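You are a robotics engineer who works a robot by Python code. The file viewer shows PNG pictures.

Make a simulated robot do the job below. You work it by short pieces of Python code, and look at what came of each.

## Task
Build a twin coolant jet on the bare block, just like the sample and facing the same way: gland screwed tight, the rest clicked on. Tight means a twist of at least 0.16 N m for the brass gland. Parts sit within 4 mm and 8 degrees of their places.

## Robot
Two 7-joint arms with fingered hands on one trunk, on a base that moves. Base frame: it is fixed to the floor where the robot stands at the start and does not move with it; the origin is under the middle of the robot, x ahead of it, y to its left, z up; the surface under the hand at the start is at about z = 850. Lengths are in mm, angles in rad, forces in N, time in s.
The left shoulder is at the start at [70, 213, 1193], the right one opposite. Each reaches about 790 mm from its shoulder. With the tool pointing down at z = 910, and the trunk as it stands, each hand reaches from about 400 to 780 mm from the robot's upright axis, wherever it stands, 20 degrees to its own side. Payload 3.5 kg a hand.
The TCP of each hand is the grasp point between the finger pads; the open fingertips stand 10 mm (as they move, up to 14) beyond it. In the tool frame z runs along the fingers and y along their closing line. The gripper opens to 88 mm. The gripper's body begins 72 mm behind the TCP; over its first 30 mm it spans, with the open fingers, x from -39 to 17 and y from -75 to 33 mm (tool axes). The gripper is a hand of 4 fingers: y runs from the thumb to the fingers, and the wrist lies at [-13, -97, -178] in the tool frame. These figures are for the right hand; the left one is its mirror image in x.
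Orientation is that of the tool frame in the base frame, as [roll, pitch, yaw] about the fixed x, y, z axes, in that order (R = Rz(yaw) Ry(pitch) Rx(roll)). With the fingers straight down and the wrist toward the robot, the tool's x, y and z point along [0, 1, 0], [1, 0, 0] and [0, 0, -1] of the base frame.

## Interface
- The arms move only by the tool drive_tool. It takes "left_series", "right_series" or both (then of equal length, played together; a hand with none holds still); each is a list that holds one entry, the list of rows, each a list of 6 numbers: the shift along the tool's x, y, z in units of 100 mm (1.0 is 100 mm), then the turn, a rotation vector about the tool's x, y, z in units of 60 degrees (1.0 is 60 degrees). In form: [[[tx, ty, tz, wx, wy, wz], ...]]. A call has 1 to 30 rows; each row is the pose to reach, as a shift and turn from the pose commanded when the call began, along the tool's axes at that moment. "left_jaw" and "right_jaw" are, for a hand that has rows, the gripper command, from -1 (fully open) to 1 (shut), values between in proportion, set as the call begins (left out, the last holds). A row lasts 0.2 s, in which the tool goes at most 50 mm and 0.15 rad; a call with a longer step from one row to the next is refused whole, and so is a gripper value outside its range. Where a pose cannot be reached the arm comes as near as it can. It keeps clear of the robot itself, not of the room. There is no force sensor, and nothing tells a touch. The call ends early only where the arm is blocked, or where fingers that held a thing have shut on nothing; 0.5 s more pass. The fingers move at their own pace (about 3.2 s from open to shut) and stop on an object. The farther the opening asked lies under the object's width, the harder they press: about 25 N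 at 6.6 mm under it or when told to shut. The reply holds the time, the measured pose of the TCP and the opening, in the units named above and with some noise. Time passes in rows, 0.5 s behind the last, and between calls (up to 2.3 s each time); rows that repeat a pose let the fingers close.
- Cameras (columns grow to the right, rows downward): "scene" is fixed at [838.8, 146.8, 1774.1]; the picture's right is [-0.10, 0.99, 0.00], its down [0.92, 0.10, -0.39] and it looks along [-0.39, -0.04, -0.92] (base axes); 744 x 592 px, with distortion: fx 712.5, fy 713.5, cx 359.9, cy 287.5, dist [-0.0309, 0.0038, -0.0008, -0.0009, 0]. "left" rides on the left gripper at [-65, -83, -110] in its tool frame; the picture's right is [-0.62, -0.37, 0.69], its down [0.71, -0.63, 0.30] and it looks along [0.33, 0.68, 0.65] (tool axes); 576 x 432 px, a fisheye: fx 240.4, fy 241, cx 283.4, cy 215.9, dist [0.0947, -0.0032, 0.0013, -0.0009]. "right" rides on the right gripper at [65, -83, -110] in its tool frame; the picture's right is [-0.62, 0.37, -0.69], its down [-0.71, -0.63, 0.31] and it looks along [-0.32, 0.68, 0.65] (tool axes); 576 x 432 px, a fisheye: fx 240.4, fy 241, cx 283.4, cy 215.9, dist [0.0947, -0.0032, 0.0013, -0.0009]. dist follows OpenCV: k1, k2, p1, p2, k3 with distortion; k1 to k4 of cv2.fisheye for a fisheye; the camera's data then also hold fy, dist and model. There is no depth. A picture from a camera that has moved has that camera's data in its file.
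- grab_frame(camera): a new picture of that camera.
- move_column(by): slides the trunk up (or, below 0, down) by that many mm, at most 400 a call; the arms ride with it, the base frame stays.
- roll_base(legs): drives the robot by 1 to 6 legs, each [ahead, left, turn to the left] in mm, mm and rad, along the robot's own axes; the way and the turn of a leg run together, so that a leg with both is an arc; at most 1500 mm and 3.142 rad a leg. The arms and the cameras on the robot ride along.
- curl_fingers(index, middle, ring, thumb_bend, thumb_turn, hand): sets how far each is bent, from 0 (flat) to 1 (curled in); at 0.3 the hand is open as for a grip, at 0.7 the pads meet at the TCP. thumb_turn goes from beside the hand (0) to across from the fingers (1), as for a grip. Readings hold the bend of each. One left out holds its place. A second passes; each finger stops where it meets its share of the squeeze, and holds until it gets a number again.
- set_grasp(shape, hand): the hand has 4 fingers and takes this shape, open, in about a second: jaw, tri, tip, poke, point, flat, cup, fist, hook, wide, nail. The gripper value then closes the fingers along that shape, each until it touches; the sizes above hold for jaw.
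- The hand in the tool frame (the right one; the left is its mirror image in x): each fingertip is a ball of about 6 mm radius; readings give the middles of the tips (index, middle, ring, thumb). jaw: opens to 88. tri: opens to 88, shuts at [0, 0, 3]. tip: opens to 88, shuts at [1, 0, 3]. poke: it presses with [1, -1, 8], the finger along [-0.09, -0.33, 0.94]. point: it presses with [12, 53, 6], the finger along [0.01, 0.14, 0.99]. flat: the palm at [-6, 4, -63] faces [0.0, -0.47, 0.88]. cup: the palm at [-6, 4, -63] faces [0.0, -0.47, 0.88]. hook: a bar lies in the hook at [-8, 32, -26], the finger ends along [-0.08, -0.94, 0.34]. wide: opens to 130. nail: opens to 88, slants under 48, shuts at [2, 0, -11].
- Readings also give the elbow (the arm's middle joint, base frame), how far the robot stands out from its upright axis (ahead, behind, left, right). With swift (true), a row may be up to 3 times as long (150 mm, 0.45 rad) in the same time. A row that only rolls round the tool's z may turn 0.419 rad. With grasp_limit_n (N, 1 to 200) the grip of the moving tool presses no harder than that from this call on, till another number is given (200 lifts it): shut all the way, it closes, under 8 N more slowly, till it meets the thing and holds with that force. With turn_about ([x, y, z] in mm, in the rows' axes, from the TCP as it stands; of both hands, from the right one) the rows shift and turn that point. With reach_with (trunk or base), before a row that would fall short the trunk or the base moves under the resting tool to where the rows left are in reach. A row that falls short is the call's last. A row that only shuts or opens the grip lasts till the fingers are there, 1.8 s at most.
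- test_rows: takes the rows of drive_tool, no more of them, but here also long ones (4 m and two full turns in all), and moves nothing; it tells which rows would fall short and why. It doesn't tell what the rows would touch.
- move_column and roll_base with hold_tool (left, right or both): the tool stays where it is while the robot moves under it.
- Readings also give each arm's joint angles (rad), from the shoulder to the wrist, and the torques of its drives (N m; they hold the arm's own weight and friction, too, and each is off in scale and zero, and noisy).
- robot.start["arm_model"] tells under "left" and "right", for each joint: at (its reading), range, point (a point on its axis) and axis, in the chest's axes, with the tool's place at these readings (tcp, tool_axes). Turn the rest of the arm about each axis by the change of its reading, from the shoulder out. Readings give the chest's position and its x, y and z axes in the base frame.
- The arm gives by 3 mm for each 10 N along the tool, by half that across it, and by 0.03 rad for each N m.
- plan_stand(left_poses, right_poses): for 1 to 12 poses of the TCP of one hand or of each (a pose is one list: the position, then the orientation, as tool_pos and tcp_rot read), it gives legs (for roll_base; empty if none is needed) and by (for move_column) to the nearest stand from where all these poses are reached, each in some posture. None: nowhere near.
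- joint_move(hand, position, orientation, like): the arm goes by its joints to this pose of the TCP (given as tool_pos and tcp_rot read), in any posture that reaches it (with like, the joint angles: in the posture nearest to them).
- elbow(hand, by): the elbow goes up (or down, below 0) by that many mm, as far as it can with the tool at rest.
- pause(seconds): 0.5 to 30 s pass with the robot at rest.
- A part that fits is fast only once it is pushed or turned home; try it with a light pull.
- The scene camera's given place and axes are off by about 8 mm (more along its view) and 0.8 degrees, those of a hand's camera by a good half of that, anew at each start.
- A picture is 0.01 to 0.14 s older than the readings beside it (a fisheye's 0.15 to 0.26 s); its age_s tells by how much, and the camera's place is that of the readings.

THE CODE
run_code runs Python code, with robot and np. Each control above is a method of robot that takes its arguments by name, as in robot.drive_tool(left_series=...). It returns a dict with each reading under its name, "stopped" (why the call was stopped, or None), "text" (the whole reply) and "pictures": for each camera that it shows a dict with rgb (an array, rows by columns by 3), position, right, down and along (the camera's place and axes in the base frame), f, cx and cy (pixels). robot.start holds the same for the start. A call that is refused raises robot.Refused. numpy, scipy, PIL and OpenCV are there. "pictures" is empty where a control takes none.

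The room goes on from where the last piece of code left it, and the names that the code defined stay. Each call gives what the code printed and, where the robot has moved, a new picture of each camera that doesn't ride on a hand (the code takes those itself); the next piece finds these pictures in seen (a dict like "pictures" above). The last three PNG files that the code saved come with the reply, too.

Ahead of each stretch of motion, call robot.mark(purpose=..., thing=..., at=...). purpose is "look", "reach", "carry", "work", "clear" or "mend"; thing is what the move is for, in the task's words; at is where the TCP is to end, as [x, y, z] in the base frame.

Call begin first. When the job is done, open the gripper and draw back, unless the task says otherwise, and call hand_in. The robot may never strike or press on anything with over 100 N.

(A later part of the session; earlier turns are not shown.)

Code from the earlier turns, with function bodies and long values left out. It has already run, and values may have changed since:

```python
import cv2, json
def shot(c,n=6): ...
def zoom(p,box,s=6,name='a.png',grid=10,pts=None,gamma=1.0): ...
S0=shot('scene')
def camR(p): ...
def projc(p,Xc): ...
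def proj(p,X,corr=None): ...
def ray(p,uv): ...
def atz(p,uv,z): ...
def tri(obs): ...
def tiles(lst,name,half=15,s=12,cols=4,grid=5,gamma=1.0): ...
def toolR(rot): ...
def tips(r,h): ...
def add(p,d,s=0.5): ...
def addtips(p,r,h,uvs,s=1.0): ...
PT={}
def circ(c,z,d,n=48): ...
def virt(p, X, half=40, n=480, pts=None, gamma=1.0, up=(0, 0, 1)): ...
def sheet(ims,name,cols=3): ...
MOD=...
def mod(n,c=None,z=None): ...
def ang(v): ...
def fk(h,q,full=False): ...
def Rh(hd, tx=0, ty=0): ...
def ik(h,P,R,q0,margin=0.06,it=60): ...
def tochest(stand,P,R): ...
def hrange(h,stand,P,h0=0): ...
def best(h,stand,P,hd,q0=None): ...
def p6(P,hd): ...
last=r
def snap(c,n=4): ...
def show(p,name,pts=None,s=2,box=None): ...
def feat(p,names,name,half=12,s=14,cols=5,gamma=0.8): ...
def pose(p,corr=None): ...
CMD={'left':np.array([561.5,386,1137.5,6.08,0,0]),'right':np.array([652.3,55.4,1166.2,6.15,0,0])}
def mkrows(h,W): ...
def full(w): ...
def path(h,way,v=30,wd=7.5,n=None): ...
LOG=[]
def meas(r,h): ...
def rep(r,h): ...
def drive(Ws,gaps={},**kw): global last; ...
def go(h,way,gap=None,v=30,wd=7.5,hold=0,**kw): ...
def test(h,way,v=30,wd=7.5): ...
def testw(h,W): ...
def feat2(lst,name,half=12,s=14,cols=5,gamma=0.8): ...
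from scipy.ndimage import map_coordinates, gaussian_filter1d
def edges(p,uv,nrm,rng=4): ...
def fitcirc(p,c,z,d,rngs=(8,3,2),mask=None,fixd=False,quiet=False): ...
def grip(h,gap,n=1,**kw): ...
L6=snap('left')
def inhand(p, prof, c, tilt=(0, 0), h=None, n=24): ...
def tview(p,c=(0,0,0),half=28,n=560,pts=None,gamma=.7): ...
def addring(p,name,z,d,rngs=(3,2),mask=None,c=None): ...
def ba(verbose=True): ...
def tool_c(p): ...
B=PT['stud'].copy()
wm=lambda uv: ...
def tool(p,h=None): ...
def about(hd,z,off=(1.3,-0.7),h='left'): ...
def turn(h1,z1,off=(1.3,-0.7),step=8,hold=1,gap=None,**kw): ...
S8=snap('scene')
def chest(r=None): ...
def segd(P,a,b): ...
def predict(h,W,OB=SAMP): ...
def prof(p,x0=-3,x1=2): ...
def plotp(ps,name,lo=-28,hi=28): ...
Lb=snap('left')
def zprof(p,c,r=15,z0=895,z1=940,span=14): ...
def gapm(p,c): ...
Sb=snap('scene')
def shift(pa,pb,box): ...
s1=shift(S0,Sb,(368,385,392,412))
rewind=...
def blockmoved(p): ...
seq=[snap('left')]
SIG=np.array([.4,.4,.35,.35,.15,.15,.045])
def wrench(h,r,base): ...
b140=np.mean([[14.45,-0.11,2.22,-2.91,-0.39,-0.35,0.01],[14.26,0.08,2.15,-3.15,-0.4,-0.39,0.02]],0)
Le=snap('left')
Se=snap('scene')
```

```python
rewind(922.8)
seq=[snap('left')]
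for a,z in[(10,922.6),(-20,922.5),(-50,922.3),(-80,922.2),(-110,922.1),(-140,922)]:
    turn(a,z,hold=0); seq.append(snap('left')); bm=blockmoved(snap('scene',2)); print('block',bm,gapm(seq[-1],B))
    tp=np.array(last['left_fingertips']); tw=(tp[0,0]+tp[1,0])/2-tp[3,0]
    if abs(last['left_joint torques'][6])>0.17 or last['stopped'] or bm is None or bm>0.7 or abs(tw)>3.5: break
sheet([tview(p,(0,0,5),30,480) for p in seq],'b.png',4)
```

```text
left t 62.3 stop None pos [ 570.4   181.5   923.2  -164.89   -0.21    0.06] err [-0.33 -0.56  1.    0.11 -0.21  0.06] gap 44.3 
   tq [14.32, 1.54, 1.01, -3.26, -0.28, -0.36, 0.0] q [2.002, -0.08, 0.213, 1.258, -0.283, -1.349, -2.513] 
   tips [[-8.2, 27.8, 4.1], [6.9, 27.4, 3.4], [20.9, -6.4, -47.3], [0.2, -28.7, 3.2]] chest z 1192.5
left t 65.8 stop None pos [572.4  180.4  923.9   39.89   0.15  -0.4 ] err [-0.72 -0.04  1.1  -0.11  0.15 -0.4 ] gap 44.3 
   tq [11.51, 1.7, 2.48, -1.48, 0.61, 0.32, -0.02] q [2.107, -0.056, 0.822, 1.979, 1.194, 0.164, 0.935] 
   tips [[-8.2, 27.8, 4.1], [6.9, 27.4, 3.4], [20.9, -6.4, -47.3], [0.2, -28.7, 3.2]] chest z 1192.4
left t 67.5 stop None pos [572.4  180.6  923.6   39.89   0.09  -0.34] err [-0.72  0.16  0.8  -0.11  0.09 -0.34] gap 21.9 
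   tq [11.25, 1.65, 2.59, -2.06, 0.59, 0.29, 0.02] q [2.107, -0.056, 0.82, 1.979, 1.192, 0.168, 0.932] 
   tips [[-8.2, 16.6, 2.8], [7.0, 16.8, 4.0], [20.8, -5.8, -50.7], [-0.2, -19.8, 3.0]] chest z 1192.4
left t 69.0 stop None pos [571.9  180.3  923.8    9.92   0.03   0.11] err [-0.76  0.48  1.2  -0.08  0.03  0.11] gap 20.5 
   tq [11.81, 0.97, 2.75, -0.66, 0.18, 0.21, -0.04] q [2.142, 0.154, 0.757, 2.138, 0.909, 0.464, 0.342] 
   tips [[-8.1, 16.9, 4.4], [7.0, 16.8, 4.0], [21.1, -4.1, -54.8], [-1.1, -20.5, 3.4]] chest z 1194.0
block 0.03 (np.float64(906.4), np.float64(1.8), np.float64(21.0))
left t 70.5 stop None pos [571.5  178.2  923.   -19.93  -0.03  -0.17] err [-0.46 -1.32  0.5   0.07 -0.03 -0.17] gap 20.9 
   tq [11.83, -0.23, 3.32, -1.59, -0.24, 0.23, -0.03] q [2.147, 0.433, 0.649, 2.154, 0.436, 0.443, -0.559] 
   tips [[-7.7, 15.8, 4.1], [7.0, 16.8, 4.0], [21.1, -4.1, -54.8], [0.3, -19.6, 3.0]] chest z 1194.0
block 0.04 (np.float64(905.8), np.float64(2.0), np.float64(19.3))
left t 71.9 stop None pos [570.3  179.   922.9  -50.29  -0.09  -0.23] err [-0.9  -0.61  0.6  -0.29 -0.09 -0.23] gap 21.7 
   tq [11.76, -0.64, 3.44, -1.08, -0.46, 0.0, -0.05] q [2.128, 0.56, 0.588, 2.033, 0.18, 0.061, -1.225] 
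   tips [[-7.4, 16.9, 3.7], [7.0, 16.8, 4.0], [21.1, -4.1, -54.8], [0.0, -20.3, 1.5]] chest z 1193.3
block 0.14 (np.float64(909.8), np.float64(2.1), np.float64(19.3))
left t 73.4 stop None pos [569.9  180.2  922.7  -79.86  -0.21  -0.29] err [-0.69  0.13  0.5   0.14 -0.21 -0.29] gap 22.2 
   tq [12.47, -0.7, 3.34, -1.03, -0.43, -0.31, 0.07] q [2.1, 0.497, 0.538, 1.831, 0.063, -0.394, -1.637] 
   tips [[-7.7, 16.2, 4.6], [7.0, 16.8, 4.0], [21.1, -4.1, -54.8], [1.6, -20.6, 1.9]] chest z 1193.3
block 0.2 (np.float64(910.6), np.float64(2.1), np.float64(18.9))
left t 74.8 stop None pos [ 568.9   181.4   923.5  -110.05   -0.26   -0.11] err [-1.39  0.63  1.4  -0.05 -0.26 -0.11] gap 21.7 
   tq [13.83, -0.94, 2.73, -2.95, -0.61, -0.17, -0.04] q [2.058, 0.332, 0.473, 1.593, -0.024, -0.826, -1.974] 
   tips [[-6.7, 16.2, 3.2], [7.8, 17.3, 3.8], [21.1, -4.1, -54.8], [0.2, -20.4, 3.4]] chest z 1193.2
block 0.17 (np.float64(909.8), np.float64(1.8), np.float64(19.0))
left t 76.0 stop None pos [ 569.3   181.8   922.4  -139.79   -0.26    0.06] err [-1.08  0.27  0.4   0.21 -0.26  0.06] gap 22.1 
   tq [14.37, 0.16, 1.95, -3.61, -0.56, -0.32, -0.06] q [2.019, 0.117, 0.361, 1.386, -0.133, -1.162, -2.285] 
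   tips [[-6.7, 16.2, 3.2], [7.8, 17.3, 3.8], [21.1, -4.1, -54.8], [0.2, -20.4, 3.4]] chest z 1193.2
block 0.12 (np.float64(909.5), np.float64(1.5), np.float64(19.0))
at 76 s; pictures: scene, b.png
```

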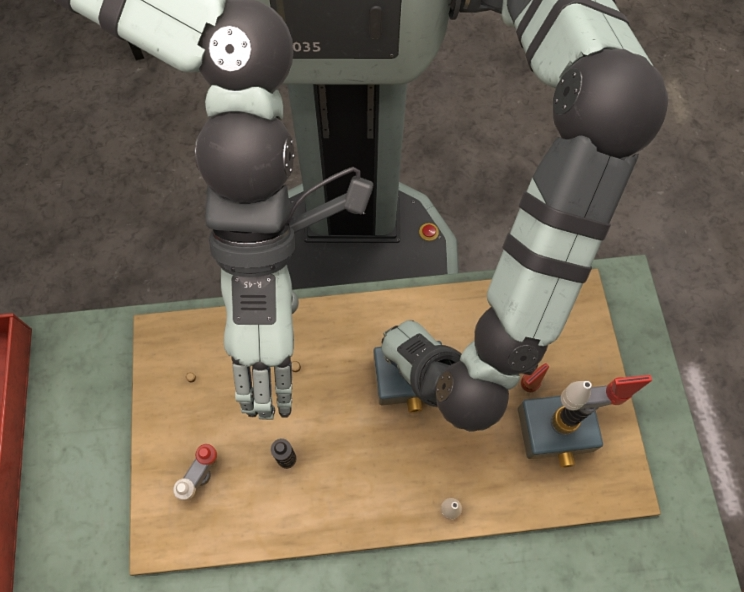

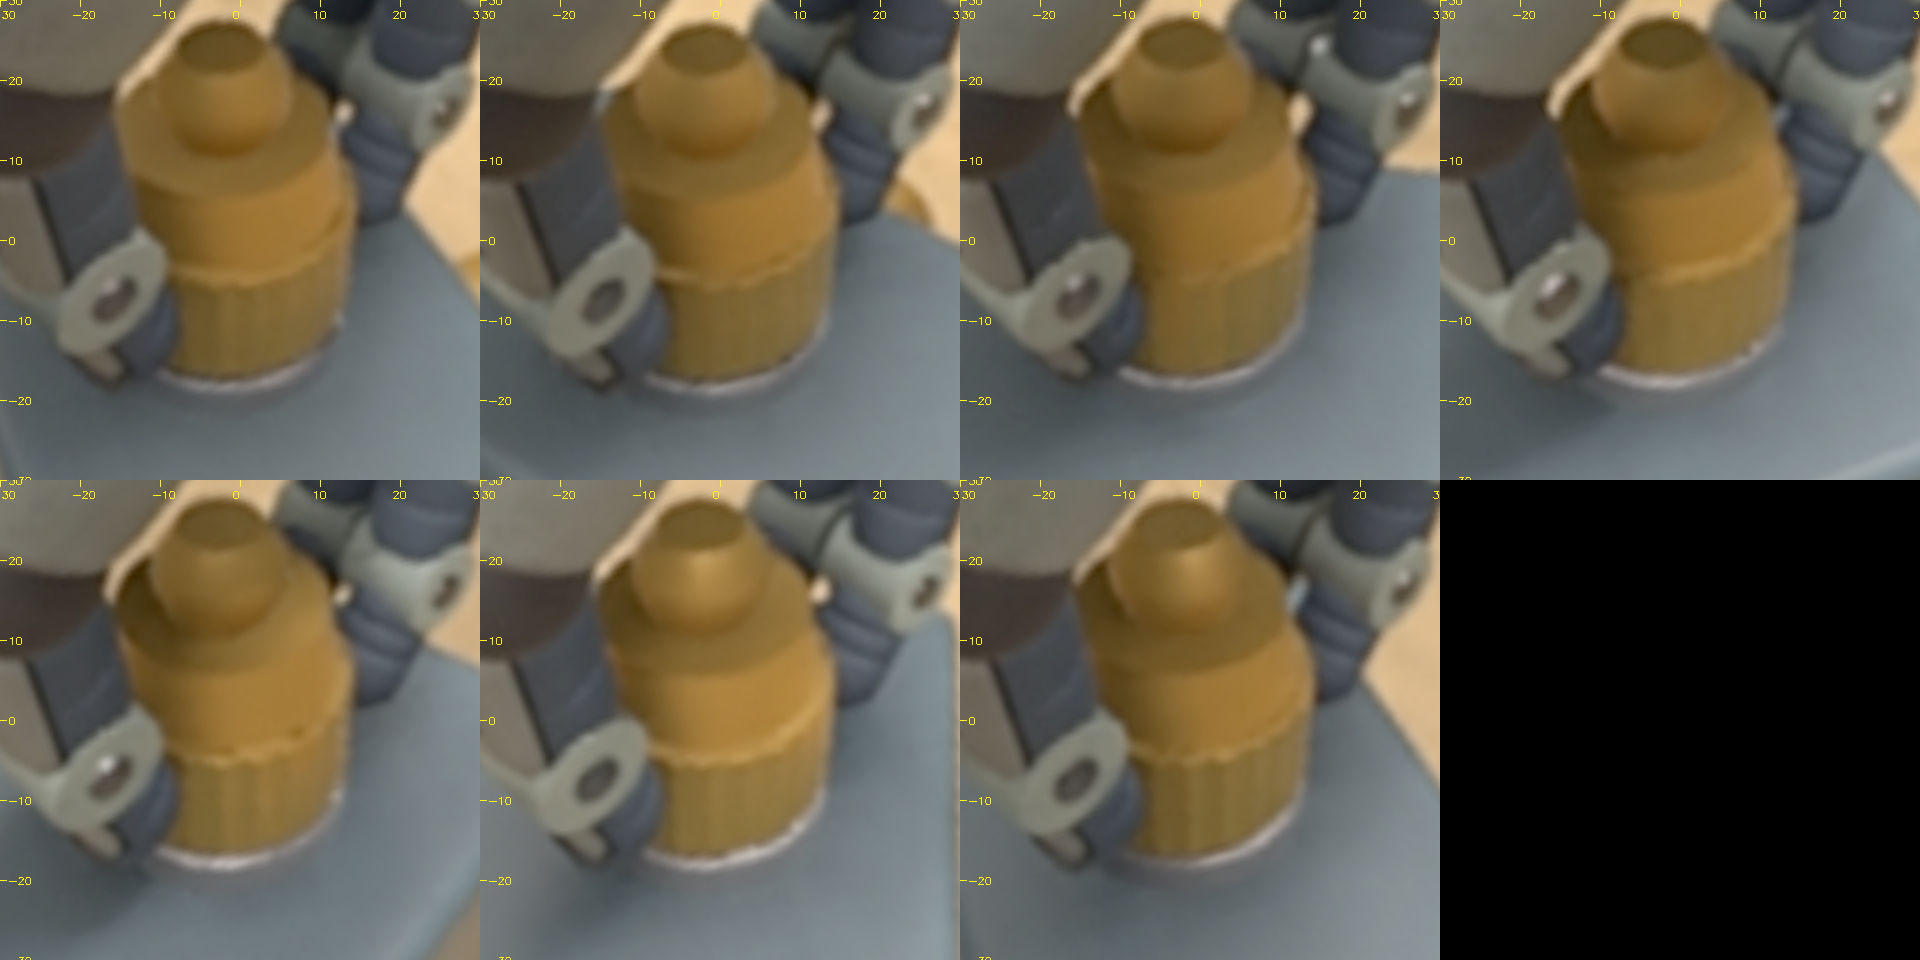

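```python
seq5=seq
rewind(922.3)
seq=[snap('left')]
for a,z in[(2,922.1),(-36,922.0),(-74,921.8),(-112,921.7),(-150,921.5)]:
    turn(a,z,hold=0); seq.append(snap('left')); bm=blockmoved(snap('scene',2)); print('block',bm,gapm(seq[-1],B))
    tp=np.array(last['left_fingertips']); tw=(tp[0,0]+tp[1,0])/2-tp[3,0]
    if abs(last['left_joint torques'][6])>0.17 or last['stopped'] or bm is None or bm>0.7 or abs(tw)>3.5: break
sheet([tview(p,(0,0,5),30,560) for p in seq],'b.png',3)
def knurl(p,c=(1.8,-0.6),zs=(-3,9)):
    T,R=tool(p); q=dict(p);q.pop('d',0); A=np.radians(232-np.arange(-20,70,.1)); Z=np.linspace(*zs,60)
    P=np.array([[c[0]+15*np.cos(A),c[1]+15*np.sin(A),z+0*A] for z in Z]).transpose(0,2,1).reshape(-1,3)
    m=proj(q,T+P@R.T).reshape(60,-1,2).astype(np.float32); im=cv2.remap(p['rgb'],m[...,0],m[...,1],cv2.INTER_CUBIC).astype(float)[...,:2].mean(2)
    im=im-gaussian_filter1d(im,80,axis=1); im[-3:]=-99
    return np.repeat(np.clip(128+im*14,0,255).astype(np.uint8)[...,None],3,2)
sheet([knurl(p) for p in seq5+seq],'a.png',1)
```

```text
left t 77.4 stop None pos [ 569.6   181.9   922.6  -139.85   -0.49    0.11] err [-0.78  0.37  0.6   0.15 -0.49  0.11] gap 43.2 
   tq [14.44, -0.03, 2.09, -2.89, -0.43, -0.37, 0.02] q [2.019, 0.117, 0.361, 1.384, -0.133, -1.164, -2.283] 
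   tips [[-8.4, 26.6, 4.4], [6.4, 28.4, 3.2], [21.1, -6.1, -47.6], [-0.1, -29.7, 2.9]] chest z 1193.3
left t 80.6 stop None pos [571.6  179.7  922.5   40.29   0.21   0.34] err [-1.52 -0.74  0.2   0.29  0.21  0.34] gap 43.9 
   tq [11.18, 1.78, 2.23, -1.98, 0.55, 0.36, -0.04] q [2.093, -0.054, 0.834, 1.965, 1.215, 0.161, 0.925] 
   tips [[-8.1, 27.7, 4.7], [6.4, 28.4, 3.2], [20.9, -5.9, -47.4], [-0.1, -29.7, 2.9]] chest z 1192.8
left t 82.1 stop None pos [572.5  179.3  921.    40.     0.03   0.29] err [-0.62 -1.14 -1.3   0.    0.03  0.29] gap 23.4 
   tq [12.3, 2.3, 2.35, -1.51, 0.92, 0.21, 0.03] q [2.093, -0.054, 0.834, 1.967, 1.213, 0.162, 0.923] 
   tips [[-8.3, 16.1, 3.2], [8.1, 18.3, 3.5], [21.0, -6.2, -49.4], [0.5, -19.3, 2.4]] chest z 1192.9
left t 83.7 stop None pos [571.4  180.2  921.8    1.9    0.21   0.17] err [-1.09  0.49 -0.3  -0.1   0.21  0.17] gap 22.7 
   tq [12.61, 1.2, 3.05, -1.93, 0.26, 0.69, -0.05] q [2.143, 0.232, 0.737, 2.154, 0.796, 0.497, 0.11] 
   tips [[-6.7, 15.5, 2.7], [8.1, 18.3, 3.5], [20.5, -3.9, -55.2], [-0.4, -19.3, 2.2]] chest z 1193.0
block 0.09 (np.float64(908.3), np.float64(2.0), np.float64(20.0))
left t 85.2 stop None pos [570.4  179.   921.1  -35.91   0.15  -0.11] err [-1.15 -0.52 -0.9   0.09  0.15 -0.11] gap 23.0 
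   tq [13.07, -0.44, 4.24, -2.31, -0.79, 0.62, -0.08] q [2.131, 0.531, 0.628, 2.107, 0.291, 0.271, -0.951] 
   tips [[-8.1, 15.7, 3.3], [8.1, 18.3, 3.5], [21.9, -3.5, -56.3], [0.0, -19.9, 2.2]] chest z 1193.0
block 0.11 (np.float64(907.5), np.float64(2.0), np.float64(21.4))
left t 86.7 stop None pos [570.1  180.1  922.5  -73.9   -0.15  -0.29] err [-0.59  0.15  0.7   0.1  -0.15 -0.29] gap 23.0 
   tq [12.68, -1.46, 4.0, -2.51, -0.8, 0.17, -0.07] q [2.094, 0.539, 0.572, 1.874, 0.11, -0.307, -1.578] 
   tips [[-8.1, 15.7, 3.3], [8.1, 18.3, 3.5], [21.9, -3.5, -56.3], [0.0, -19.9, 2.2]] chest z 1191.1
block 0.2 (np.float64(909.4), np.float64(1.9), np.float64(18.6))
left t 88.3 stop None pos [ 568.4   181.5   921.2  -111.66   -0.26   -0.06] err [-1.88  0.68 -0.5   0.34 -0.26 -0.06] gap 22.7 
   tq [13.93, -0.46, 4.27, -2.7, -1.0, 0.01, -0.07] q [2.051, 0.332, 0.49, 1.587, 0.007, -0.843, -2.014] 
   tips [[-6.7, 16.2, 2.6], [8.1, 18.3, 3.5], [21.9, -3.5, -56.3], [-1.9, -18.6, 1.0]] chest z 1189.4
block 0.17 (np.float64(909.2), np.float64(1.8), np.float64(18.3))
left t 90.1 stop None pos [ 567.3   183.6   922.1  -149.59   -0.21    0.11] err [-3.19  1.84  0.6   0.41 -0.21  0.11] gap 21.5 
   tq [15.34, -0.87, 3.09, -3.42, -1.2, 0.18, -0.36] q [2.014, 0.045, 0.323, 1.339, -0.14, -1.243, -2.409] 
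   tips [[-7.4, 14.3, 2.2], [6.6, 17.1, 3.1], [21.9, -3.5, -56.3], [-4.0, -17.9, 2.4]] chest z 1189.4
block 0.18 (np.float64(908.4), np.float64(1.5), np.float64(18.2))
at 90 s; pictures: scene, b.png, a.png
```

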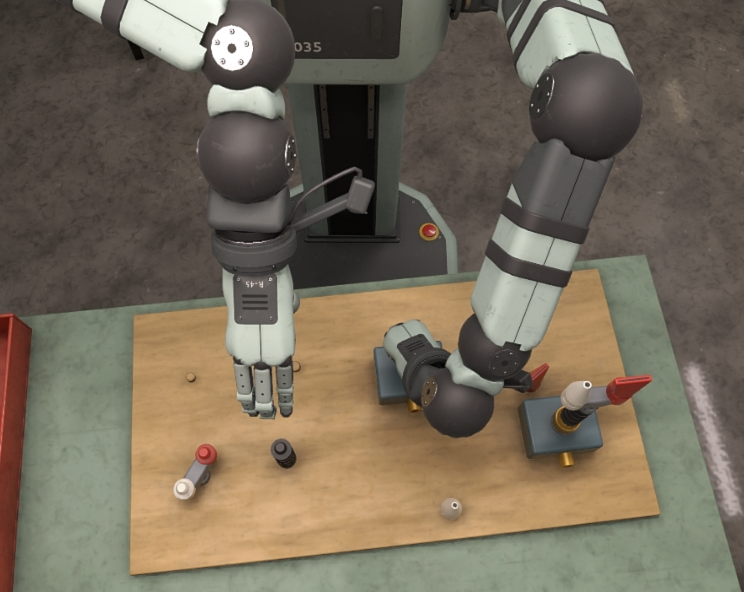

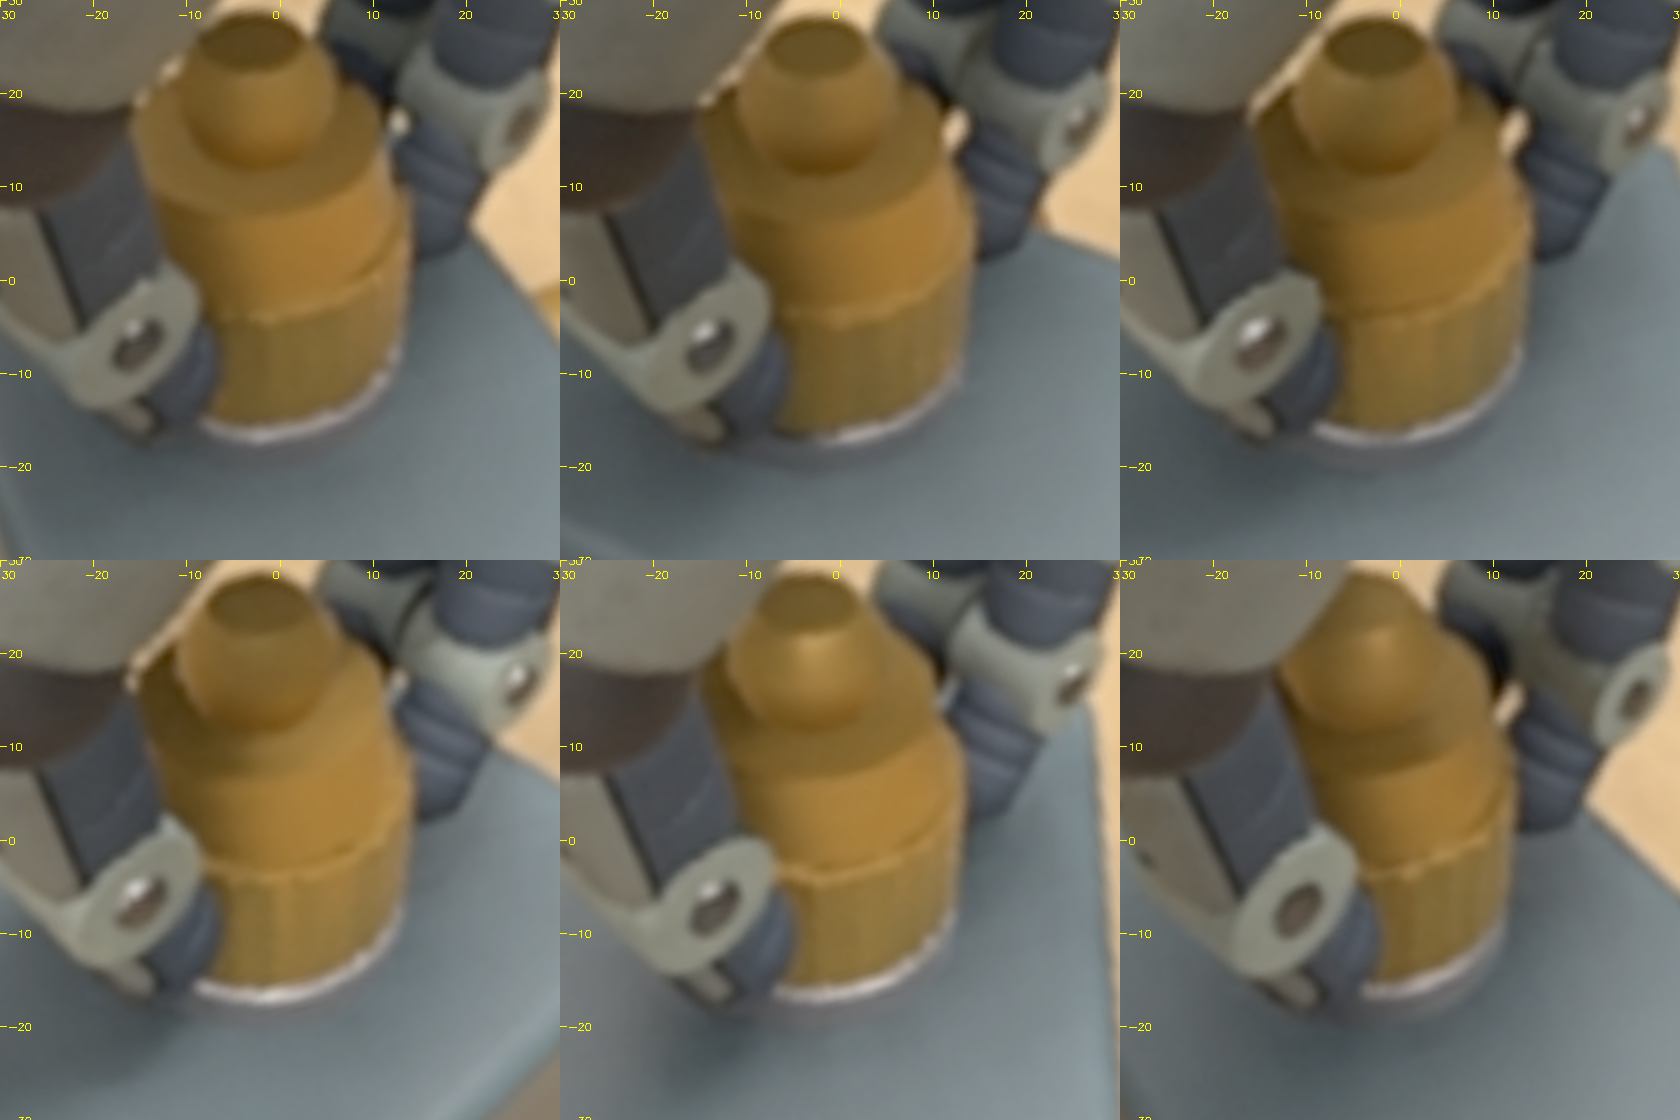

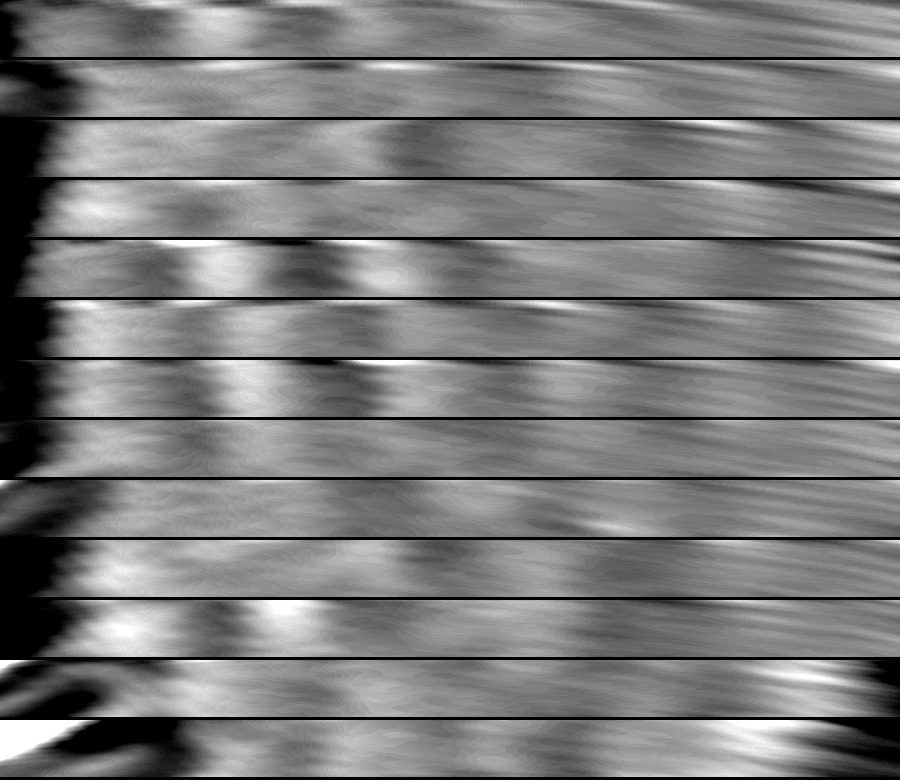

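```python
b150=np.array([14.37,0.6,1.7,-3.1,-0.36,-0.37,0.01])
rT=last
def wrench(h,r,base,at=(0,0,0),mxy=.05):
    q=r[h+'_joint angles'];p,R,ax,pt=fk(h,q,True); c,Rc=chest(r); p=p+R@np.array(at,float)
    J=np.c_[np.cross(ax,(p-pt)/1000)@Rc.T,ax@Rc.T]; d=np.array(r[h+'_joint torques'])-base
    A=np.vstack([J/SIG[:,None],np.diag([1/10,1/10,1/30,1/mxy,1/mxy,1/2.])]); w=np.linalg.lstsq(A,np.r_[d/SIG,np.zeros(6)],rcond=None)[0]
    return w.round(2),np.sqrt(np.diag(np.linalg.inv(A.T@A))).round(2),((J@w-d)/SIG).round(1)
for m in(.02,.05,.15): print(wrench('left',last,b150,(3.5,-1.5,3),m))
```

```text
(array([ 2.22, -3.85,  0.19,  0.  , -0.  , -0.29]), array([0.56, 0.64, 0.82, 0.02, 0.02, 0.06]), array([-1. ,  1.1,  1. , -0.9,  0.4, -0.6, -0.1]))
(array([ 2.2 , -3.86,  0.19,  0.01, -0.01, -0.29]), array([0.59, 0.64, 0.82, 0.05, 0.05, 0.07]), array([-1. ,  1.1,  1. , -0.9,  0.4, -0.6, -0.1]))
(array([ 2.05, -3.9 ,  0.24,  0.06, -0.05, -0.31]), array([0.84, 0.67, 0.84, 0.13, 0.14, 0.1 ]), array([-0.9,  1. ,  1. , -0.9,  0.5, -0.5, -0.1]))
at 90 s; pictures: none, as the robot has not moved
```

```python
turn(-158,921.5,off=(2.0,-0.9),hold=1,step=4)
b158=np.array([14.35,1.1,1.35,-3.2,-0.32,-0.36,0.0])
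for m in(.02,.15): print(wrench('left',last,b158,(3.5,-1.5,3),m))
Lf=snap('left'); print('block',blockmoved(snap('scene',2)),gapm(Lf,B))
sheet([tview(p,(0,0,5),30,700) for p in (seq[-1],Lf)],'b.png',2)
```

```text
left t 91.0 stop None pos [ 567.2   186.8   921.2  -157.32   -0.32   -0.29] err [-2.96  4.3  -0.3   0.68 -0.32 -0.29] gap 21.7 
   tq [15.45, -1.8, 4.66, -4.61, -1.55, 0.81, -0.39] q [2.009, -0.016, 0.272, 1.299, -0.178, -1.306, -2.487] 
   tips [[-6.5, 12.3, 2.3], [6.5, 17.8, 3.3], [21.9, -3.5, -56.3], [-3.9, -17.2, 2.1]] chest z 1192.6
(array([ 4.02, -8.6 ,  0.08,  0.  , -0.  , -0.11]), array([0.57, 0.65, 0.82, 0.02, 0.02, 0.06]), array([-0.6,  2.5,  0.8,  0.2, -0.4, -0. , -0.2]))
(array([ 4.16, -8.8 ,  0.02,  0.16, -0.01, -0.2 ]), array([0.84, 0.67, 0.84, 0.13, 0.15, 0.11]), array([-0.5,  2. ,  0.7,  0.1, -0.2, -0. , -0.1]))
block 0.15 (np.float64(909.8), np.float64(7.9), np.float64(17.5))
at 91 s; pictures: scene, b.png
```

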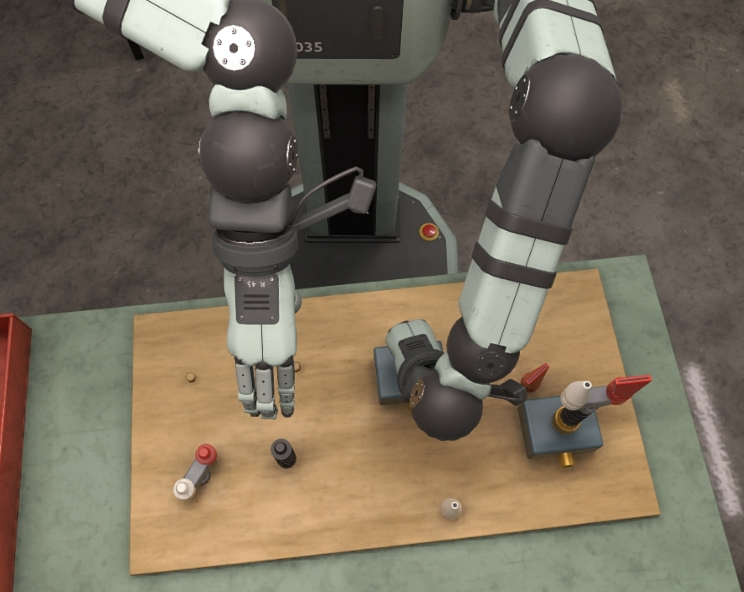

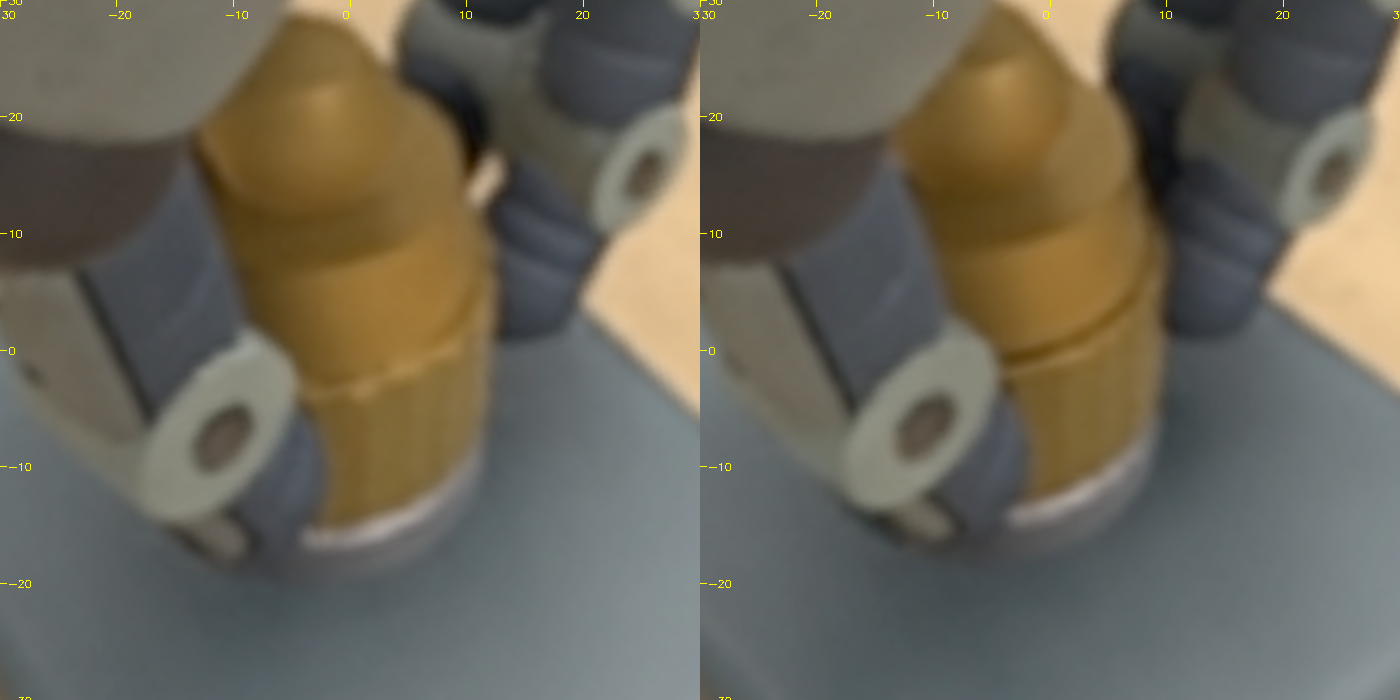

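```python
grip('left',44,1)
b158=np.array(last['left_joint torques'])
h0=CMD['left'][3]; mid=about(-20,922,(0.6,-0.4))
drive({'left':[np.r_[mid[:3],a,0,0] for a in np.linspace(h0+5,-25,9)]+[about(-20,922,(0.6,-0.7))]})
b20=np.array(last['left_joint torques'])
grip('left',0,1,grasp_limit_n=25)
print(wrench('left',last,b20,(1.5,-1,3)))
seq=[snap('left')]
for a in(-28,-35):
    turn(a,922,off=(0.6,-0.7),hold=0,step=4); seq.append(snap('left')); print(wrench('left',last,b20,(1.5,-1,3)))
print('block',blockmoved(snap('scene',2)))
sheet([tview(p,(0,0,5),30,600) for p in seq],'b.png',3)
```

```text
left t 92.6 stop None pos [ 569.3   181.7   922.3  -157.9    -0.21    0.  ] err [-0.86 -0.8   0.8   0.1  -0.21  0.  ] gap 44.5 
   tq [14.09, 1.35, 1.27, -3.36, -0.29, -0.4, 0.03] q [2.009, -0.019, 0.276, 1.292, -0.182, -1.309, -2.489] 
   tips [[-7.4, 28.5, 3.2], [6.3, 27.8, 3.6], [21.0, -5.8, -46.8], [0.3, -28.1, 1.3]] chest z 1192.7
left t 95.1 stop None pos [570.2  181.   922.4  -20.04   0.09  -0.29] err [-2.    0.82  0.4  -0.04  0.09 -0.29] gap 44.4 
   tq [11.12, -0.37, 3.62, -1.51, -0.55, 0.29, -0.03] q [2.131, 0.464, 0.688, 2.155, 0.473, 0.442, -0.572] 
   tips [[-7.4, 28.5, 3.2], [6.3, 27.8, 3.6], [21.0, -5.8, -46.8], [0.3, -28.1, 1.3]] chest z 1193.1
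left t 96.8 stop None pos [569.9  178.3  923.2  -20.21   0.09  -0.34] err [-2.3  -1.88  1.2  -0.21  0.09 -0.34] gap 21.9 
   tq [11.9, -0.56, 3.54, -1.97, -0.24, 0.47, 0.0] q [2.129, 0.464, 0.686, 2.155, 0.471, 0.438, -0.578] 
   tips [[-7.2, 15.2, 3.2], [8.0, 17.5, 2.8], [20.5, -6.2, -51.2], [0.3, -18.8, 2.0]] chest z 1193.1
(array([-0.03,  1.3 ,  1.52,  0.01,  0.  ,  0.08]), array([0.96, 0.65, 1.34, 0.05, 0.05, 0.06]), array([-0.4,  1.5, -0.2,  0.2, -0.6,  0.1, -0.2]))
left t 97.6 stop None pos [569.4  180.1  923.1  -27.78  -0.21  -0.17] err [-2.68 -0.02  1.1   0.22 -0.21 -0.17] gap 21.1 
   tq [11.59, -1.04, 4.1, -1.44, -0.51, 0.5, -0.03] q [2.128, 0.511, 0.663, 2.138, 0.379, 0.372, -0.775] 
   tips [[-7.4, 16.3, 3.4], [8.1, 17.0, 3.1], [20.9, -5.1, -53.1], [-4.0, -18.7, 1.4]] chest z 1191.9
(array([ 0.13, -0.06,  0.87,  0.02, -0.01, -0.  ]), array([0.95, 0.7 , 1.33, 0.05, 0.05, 0.06]), array([-0.2,  1.8, -0.6, -0.6, -0.9, -0.9, -0.2]))
left t 99.1 stop None pos [571.8  180.3  922.9  -34.48   0.03  -0.23] err [-0.18  0.21  0.9   0.52  0.03 -0.23] gap 20.6 
   tq [11.57, -2.72, 5.15, -0.13, -1.23, -0.24, -0.1] q [2.126, 0.541, 0.646, 2.108, 0.314, 0.283, -0.93] 
   tips [[-7.4, 16.3, 3.4], [7.3, 16.0, 3.2], [21.3, -3.4, -55.0], [-5.1, -18.5, 2.3]] chest z 1192.9
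(array([-1.65, -3.28,  1.29,  0.02, -0.  , -0.26]), array([0.92, 0.74, 1.31, 0.05, 0.05, 0.06]), array([-1.2,  3.5, -0.2, -0.1, -1.2, -0.4, -0.3]))
block 0.08
at 99 s; pictures: scene, b.png
```

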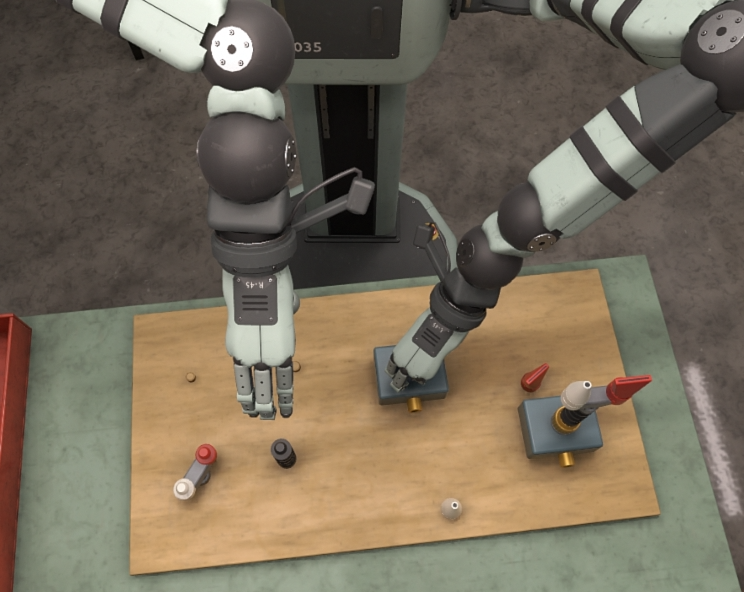

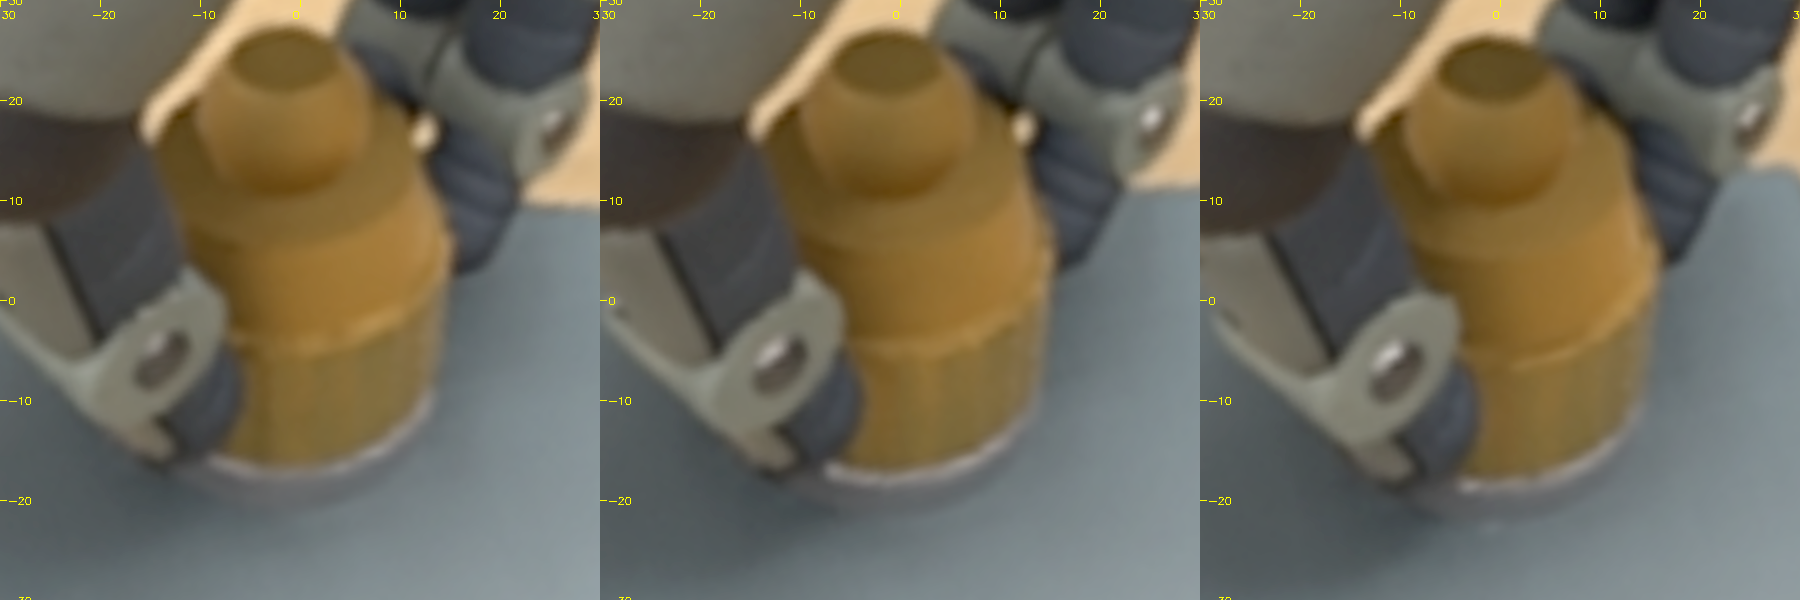

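```python
r35=last
turn(-41,922,off=(0.2,-0.7),hold=1,step=3); seq.append(snap('left')); r41=last
print(wrench('left',last,b20,(0,-1,3)))
print('block',blockmoved(snap('scene',2)))
sheet([tview(p,(0,0,5),30,600) for p in seq[-2:]],'b.png',2)
```

```text
left t 100.1 stop None pos [569.1  179.5  923.1  -40.15   0.15  -0.17] err [-3.04 -0.87  1.1   0.85  0.15 -0.17] gap 20.5 
   tq [11.49, -1.73, 4.87, -0.98, -1.15, 0.06, -0.26] q [2.122, 0.555, 0.632, 2.082, 0.269, 0.206, -1.045] 
   tips [[-7.0, 16.3, 2.7], [7.9, 15.7, 3.6], [21.3, -3.4, -55.0], [-4.1, -18.0, 2.4]] chest z 1192.7
(array([ 0.46, -2.44,  0.28,  0.01, -0.  , -0.38]), array([0.89, 0.77, 1.29, 0.05, 0.05, 0.06]), array([-0.5,  1.5, -0.2, -0.1, -0.6, -0.3, -0.1]))
block 0.14
at 100 s; pictures: scene, b.png
```

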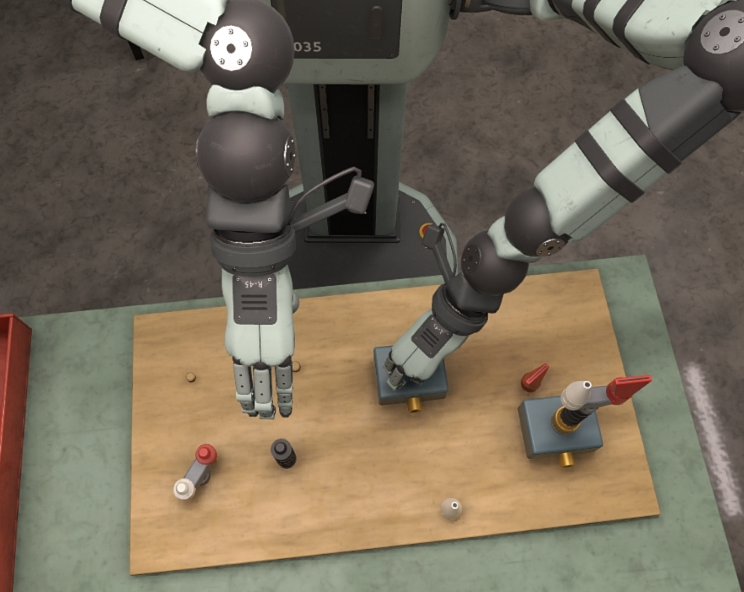

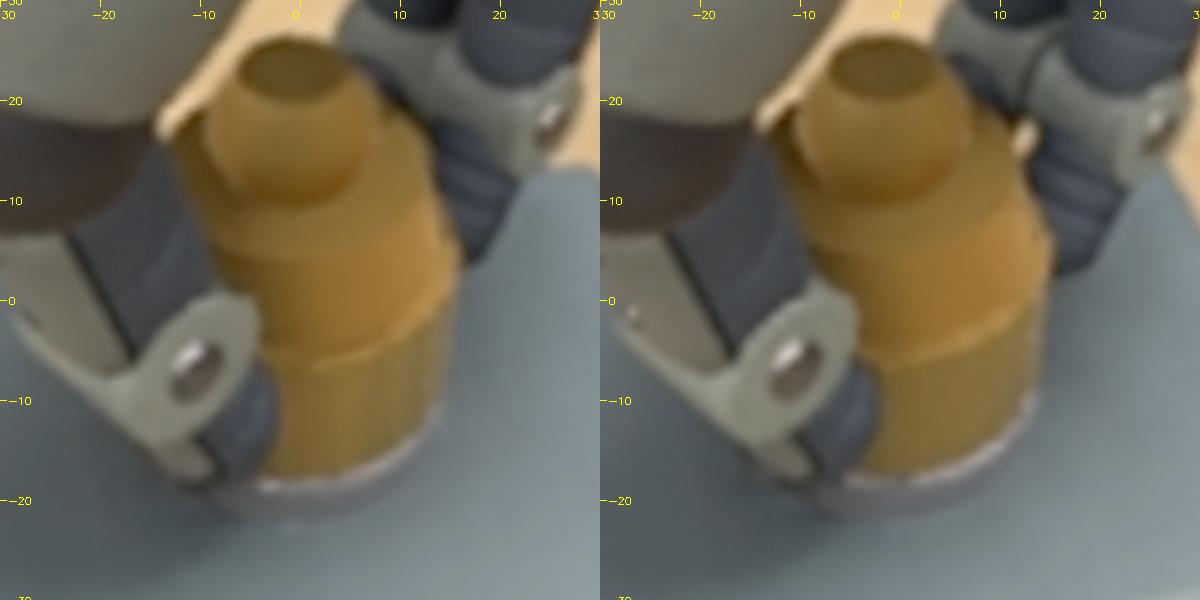

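```python
robot.mark(purpose='clear',thing='brass gland',at=[725,262,1050])
grip('left',46,1)
b41=np.array(last['left_joint torques']); print(wrench('left',r41,b41,(1,-1,3)),wrench('left',r35,b41,(0,-1,3)))
Lg=snap('left')
c=CMD['left']
go('left',[(c[0]+1,c[1],962,-41),(640,195,1012,-41),(725,262,1050,-41)],v=32)
Lh=snap('left');Rh0=snap('right');Sh=snap('scene')
H=PT['hose']
MOD['hose']=[(0,24),(14,24),(27,24),(41,24),(54,24),(67,24),(77,9.5)]
sheet([virt(L6,[*H[:2],902],45,800,gamma=.45),virt(L6,[*H[:2],902],45,800,gamma=.45,pts=mod('hose'))],'a.png',2)
show(Lh,'b.png')
feat2([(Sh,'hose'),(Sh,'yr'),(Sh,'yw'),(Sh,'redtip'),(Rh0,'hose')],'c.png',half=16,s=10,cols=5)
```

```text
left t 101.8 stop None pos [569.4  179.2  923.3  -40.9    0.09  -0.23] err [-2.74 -1.17  1.3   0.1   0.09 -0.23] gap 46.3 
   tq [11.64, -1.57, 4.12, -1.17, -0.74, 0.17, 0.02] q [2.122, 0.557, 0.632, 2.079, 0.264, 0.194, -1.059] 
   tips [[-8.1, 28.1, 4.1], [8.1, 28.5, 3.5], [20.1, -5.8, -46.6], [0.2, -29.7, 2.8]] chest z 1192.7
(array([ 1.  , -1.39, -0.48, -0.  , -0.  , -0.38]), array([0.89, 0.76, 1.29, 0.05, 0.05, 0.06]), array([ 0.5, -1. , -0.3, -0.2,  0.1, -0.1,  0.1])) (array([-1.03, -2.26,  0.43,  0.01, -0.  , -0.26]), array([0.92, 0.74, 1.31, 0.05, 0.05, 0.06]), array([-0.3,  1. , -0.3, -0.2, -0.5, -0.3, -0.1]))
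left t 103.9 stop None pos [ 722.7   261.1  1049.6   -40.96    0.21   -0.34] err [-2.3  -0.9  -0.4   0.04  0.21 -0.34] gap 46.3 
   tq [14.04, -2.26, 3.8, -3.32, -0.77, 0.18, -0.01] q [2.194, 0.459, 0.642, 1.344, 0.311, -0.538, -1.145] 
   tips [[-8.1, 28.1, 4.1], [8.1, 28.5, 3.5], [20.3, -5.8, -46.6], [0.2, -29.7, 2.8]] chest z 1191.0
[('scene', 'hose', (279.6, 446.7)), ('scene', 'yr', (203.2, 452.0)), ('scene', 'yw', (180.7, 487.2)), ('scene', 'redtip', (537.1, 373.3)), ('right', 'hose', (189.7, 277.3))]
at 104 s; pictures: scene, a.png, b.png, c.png
```

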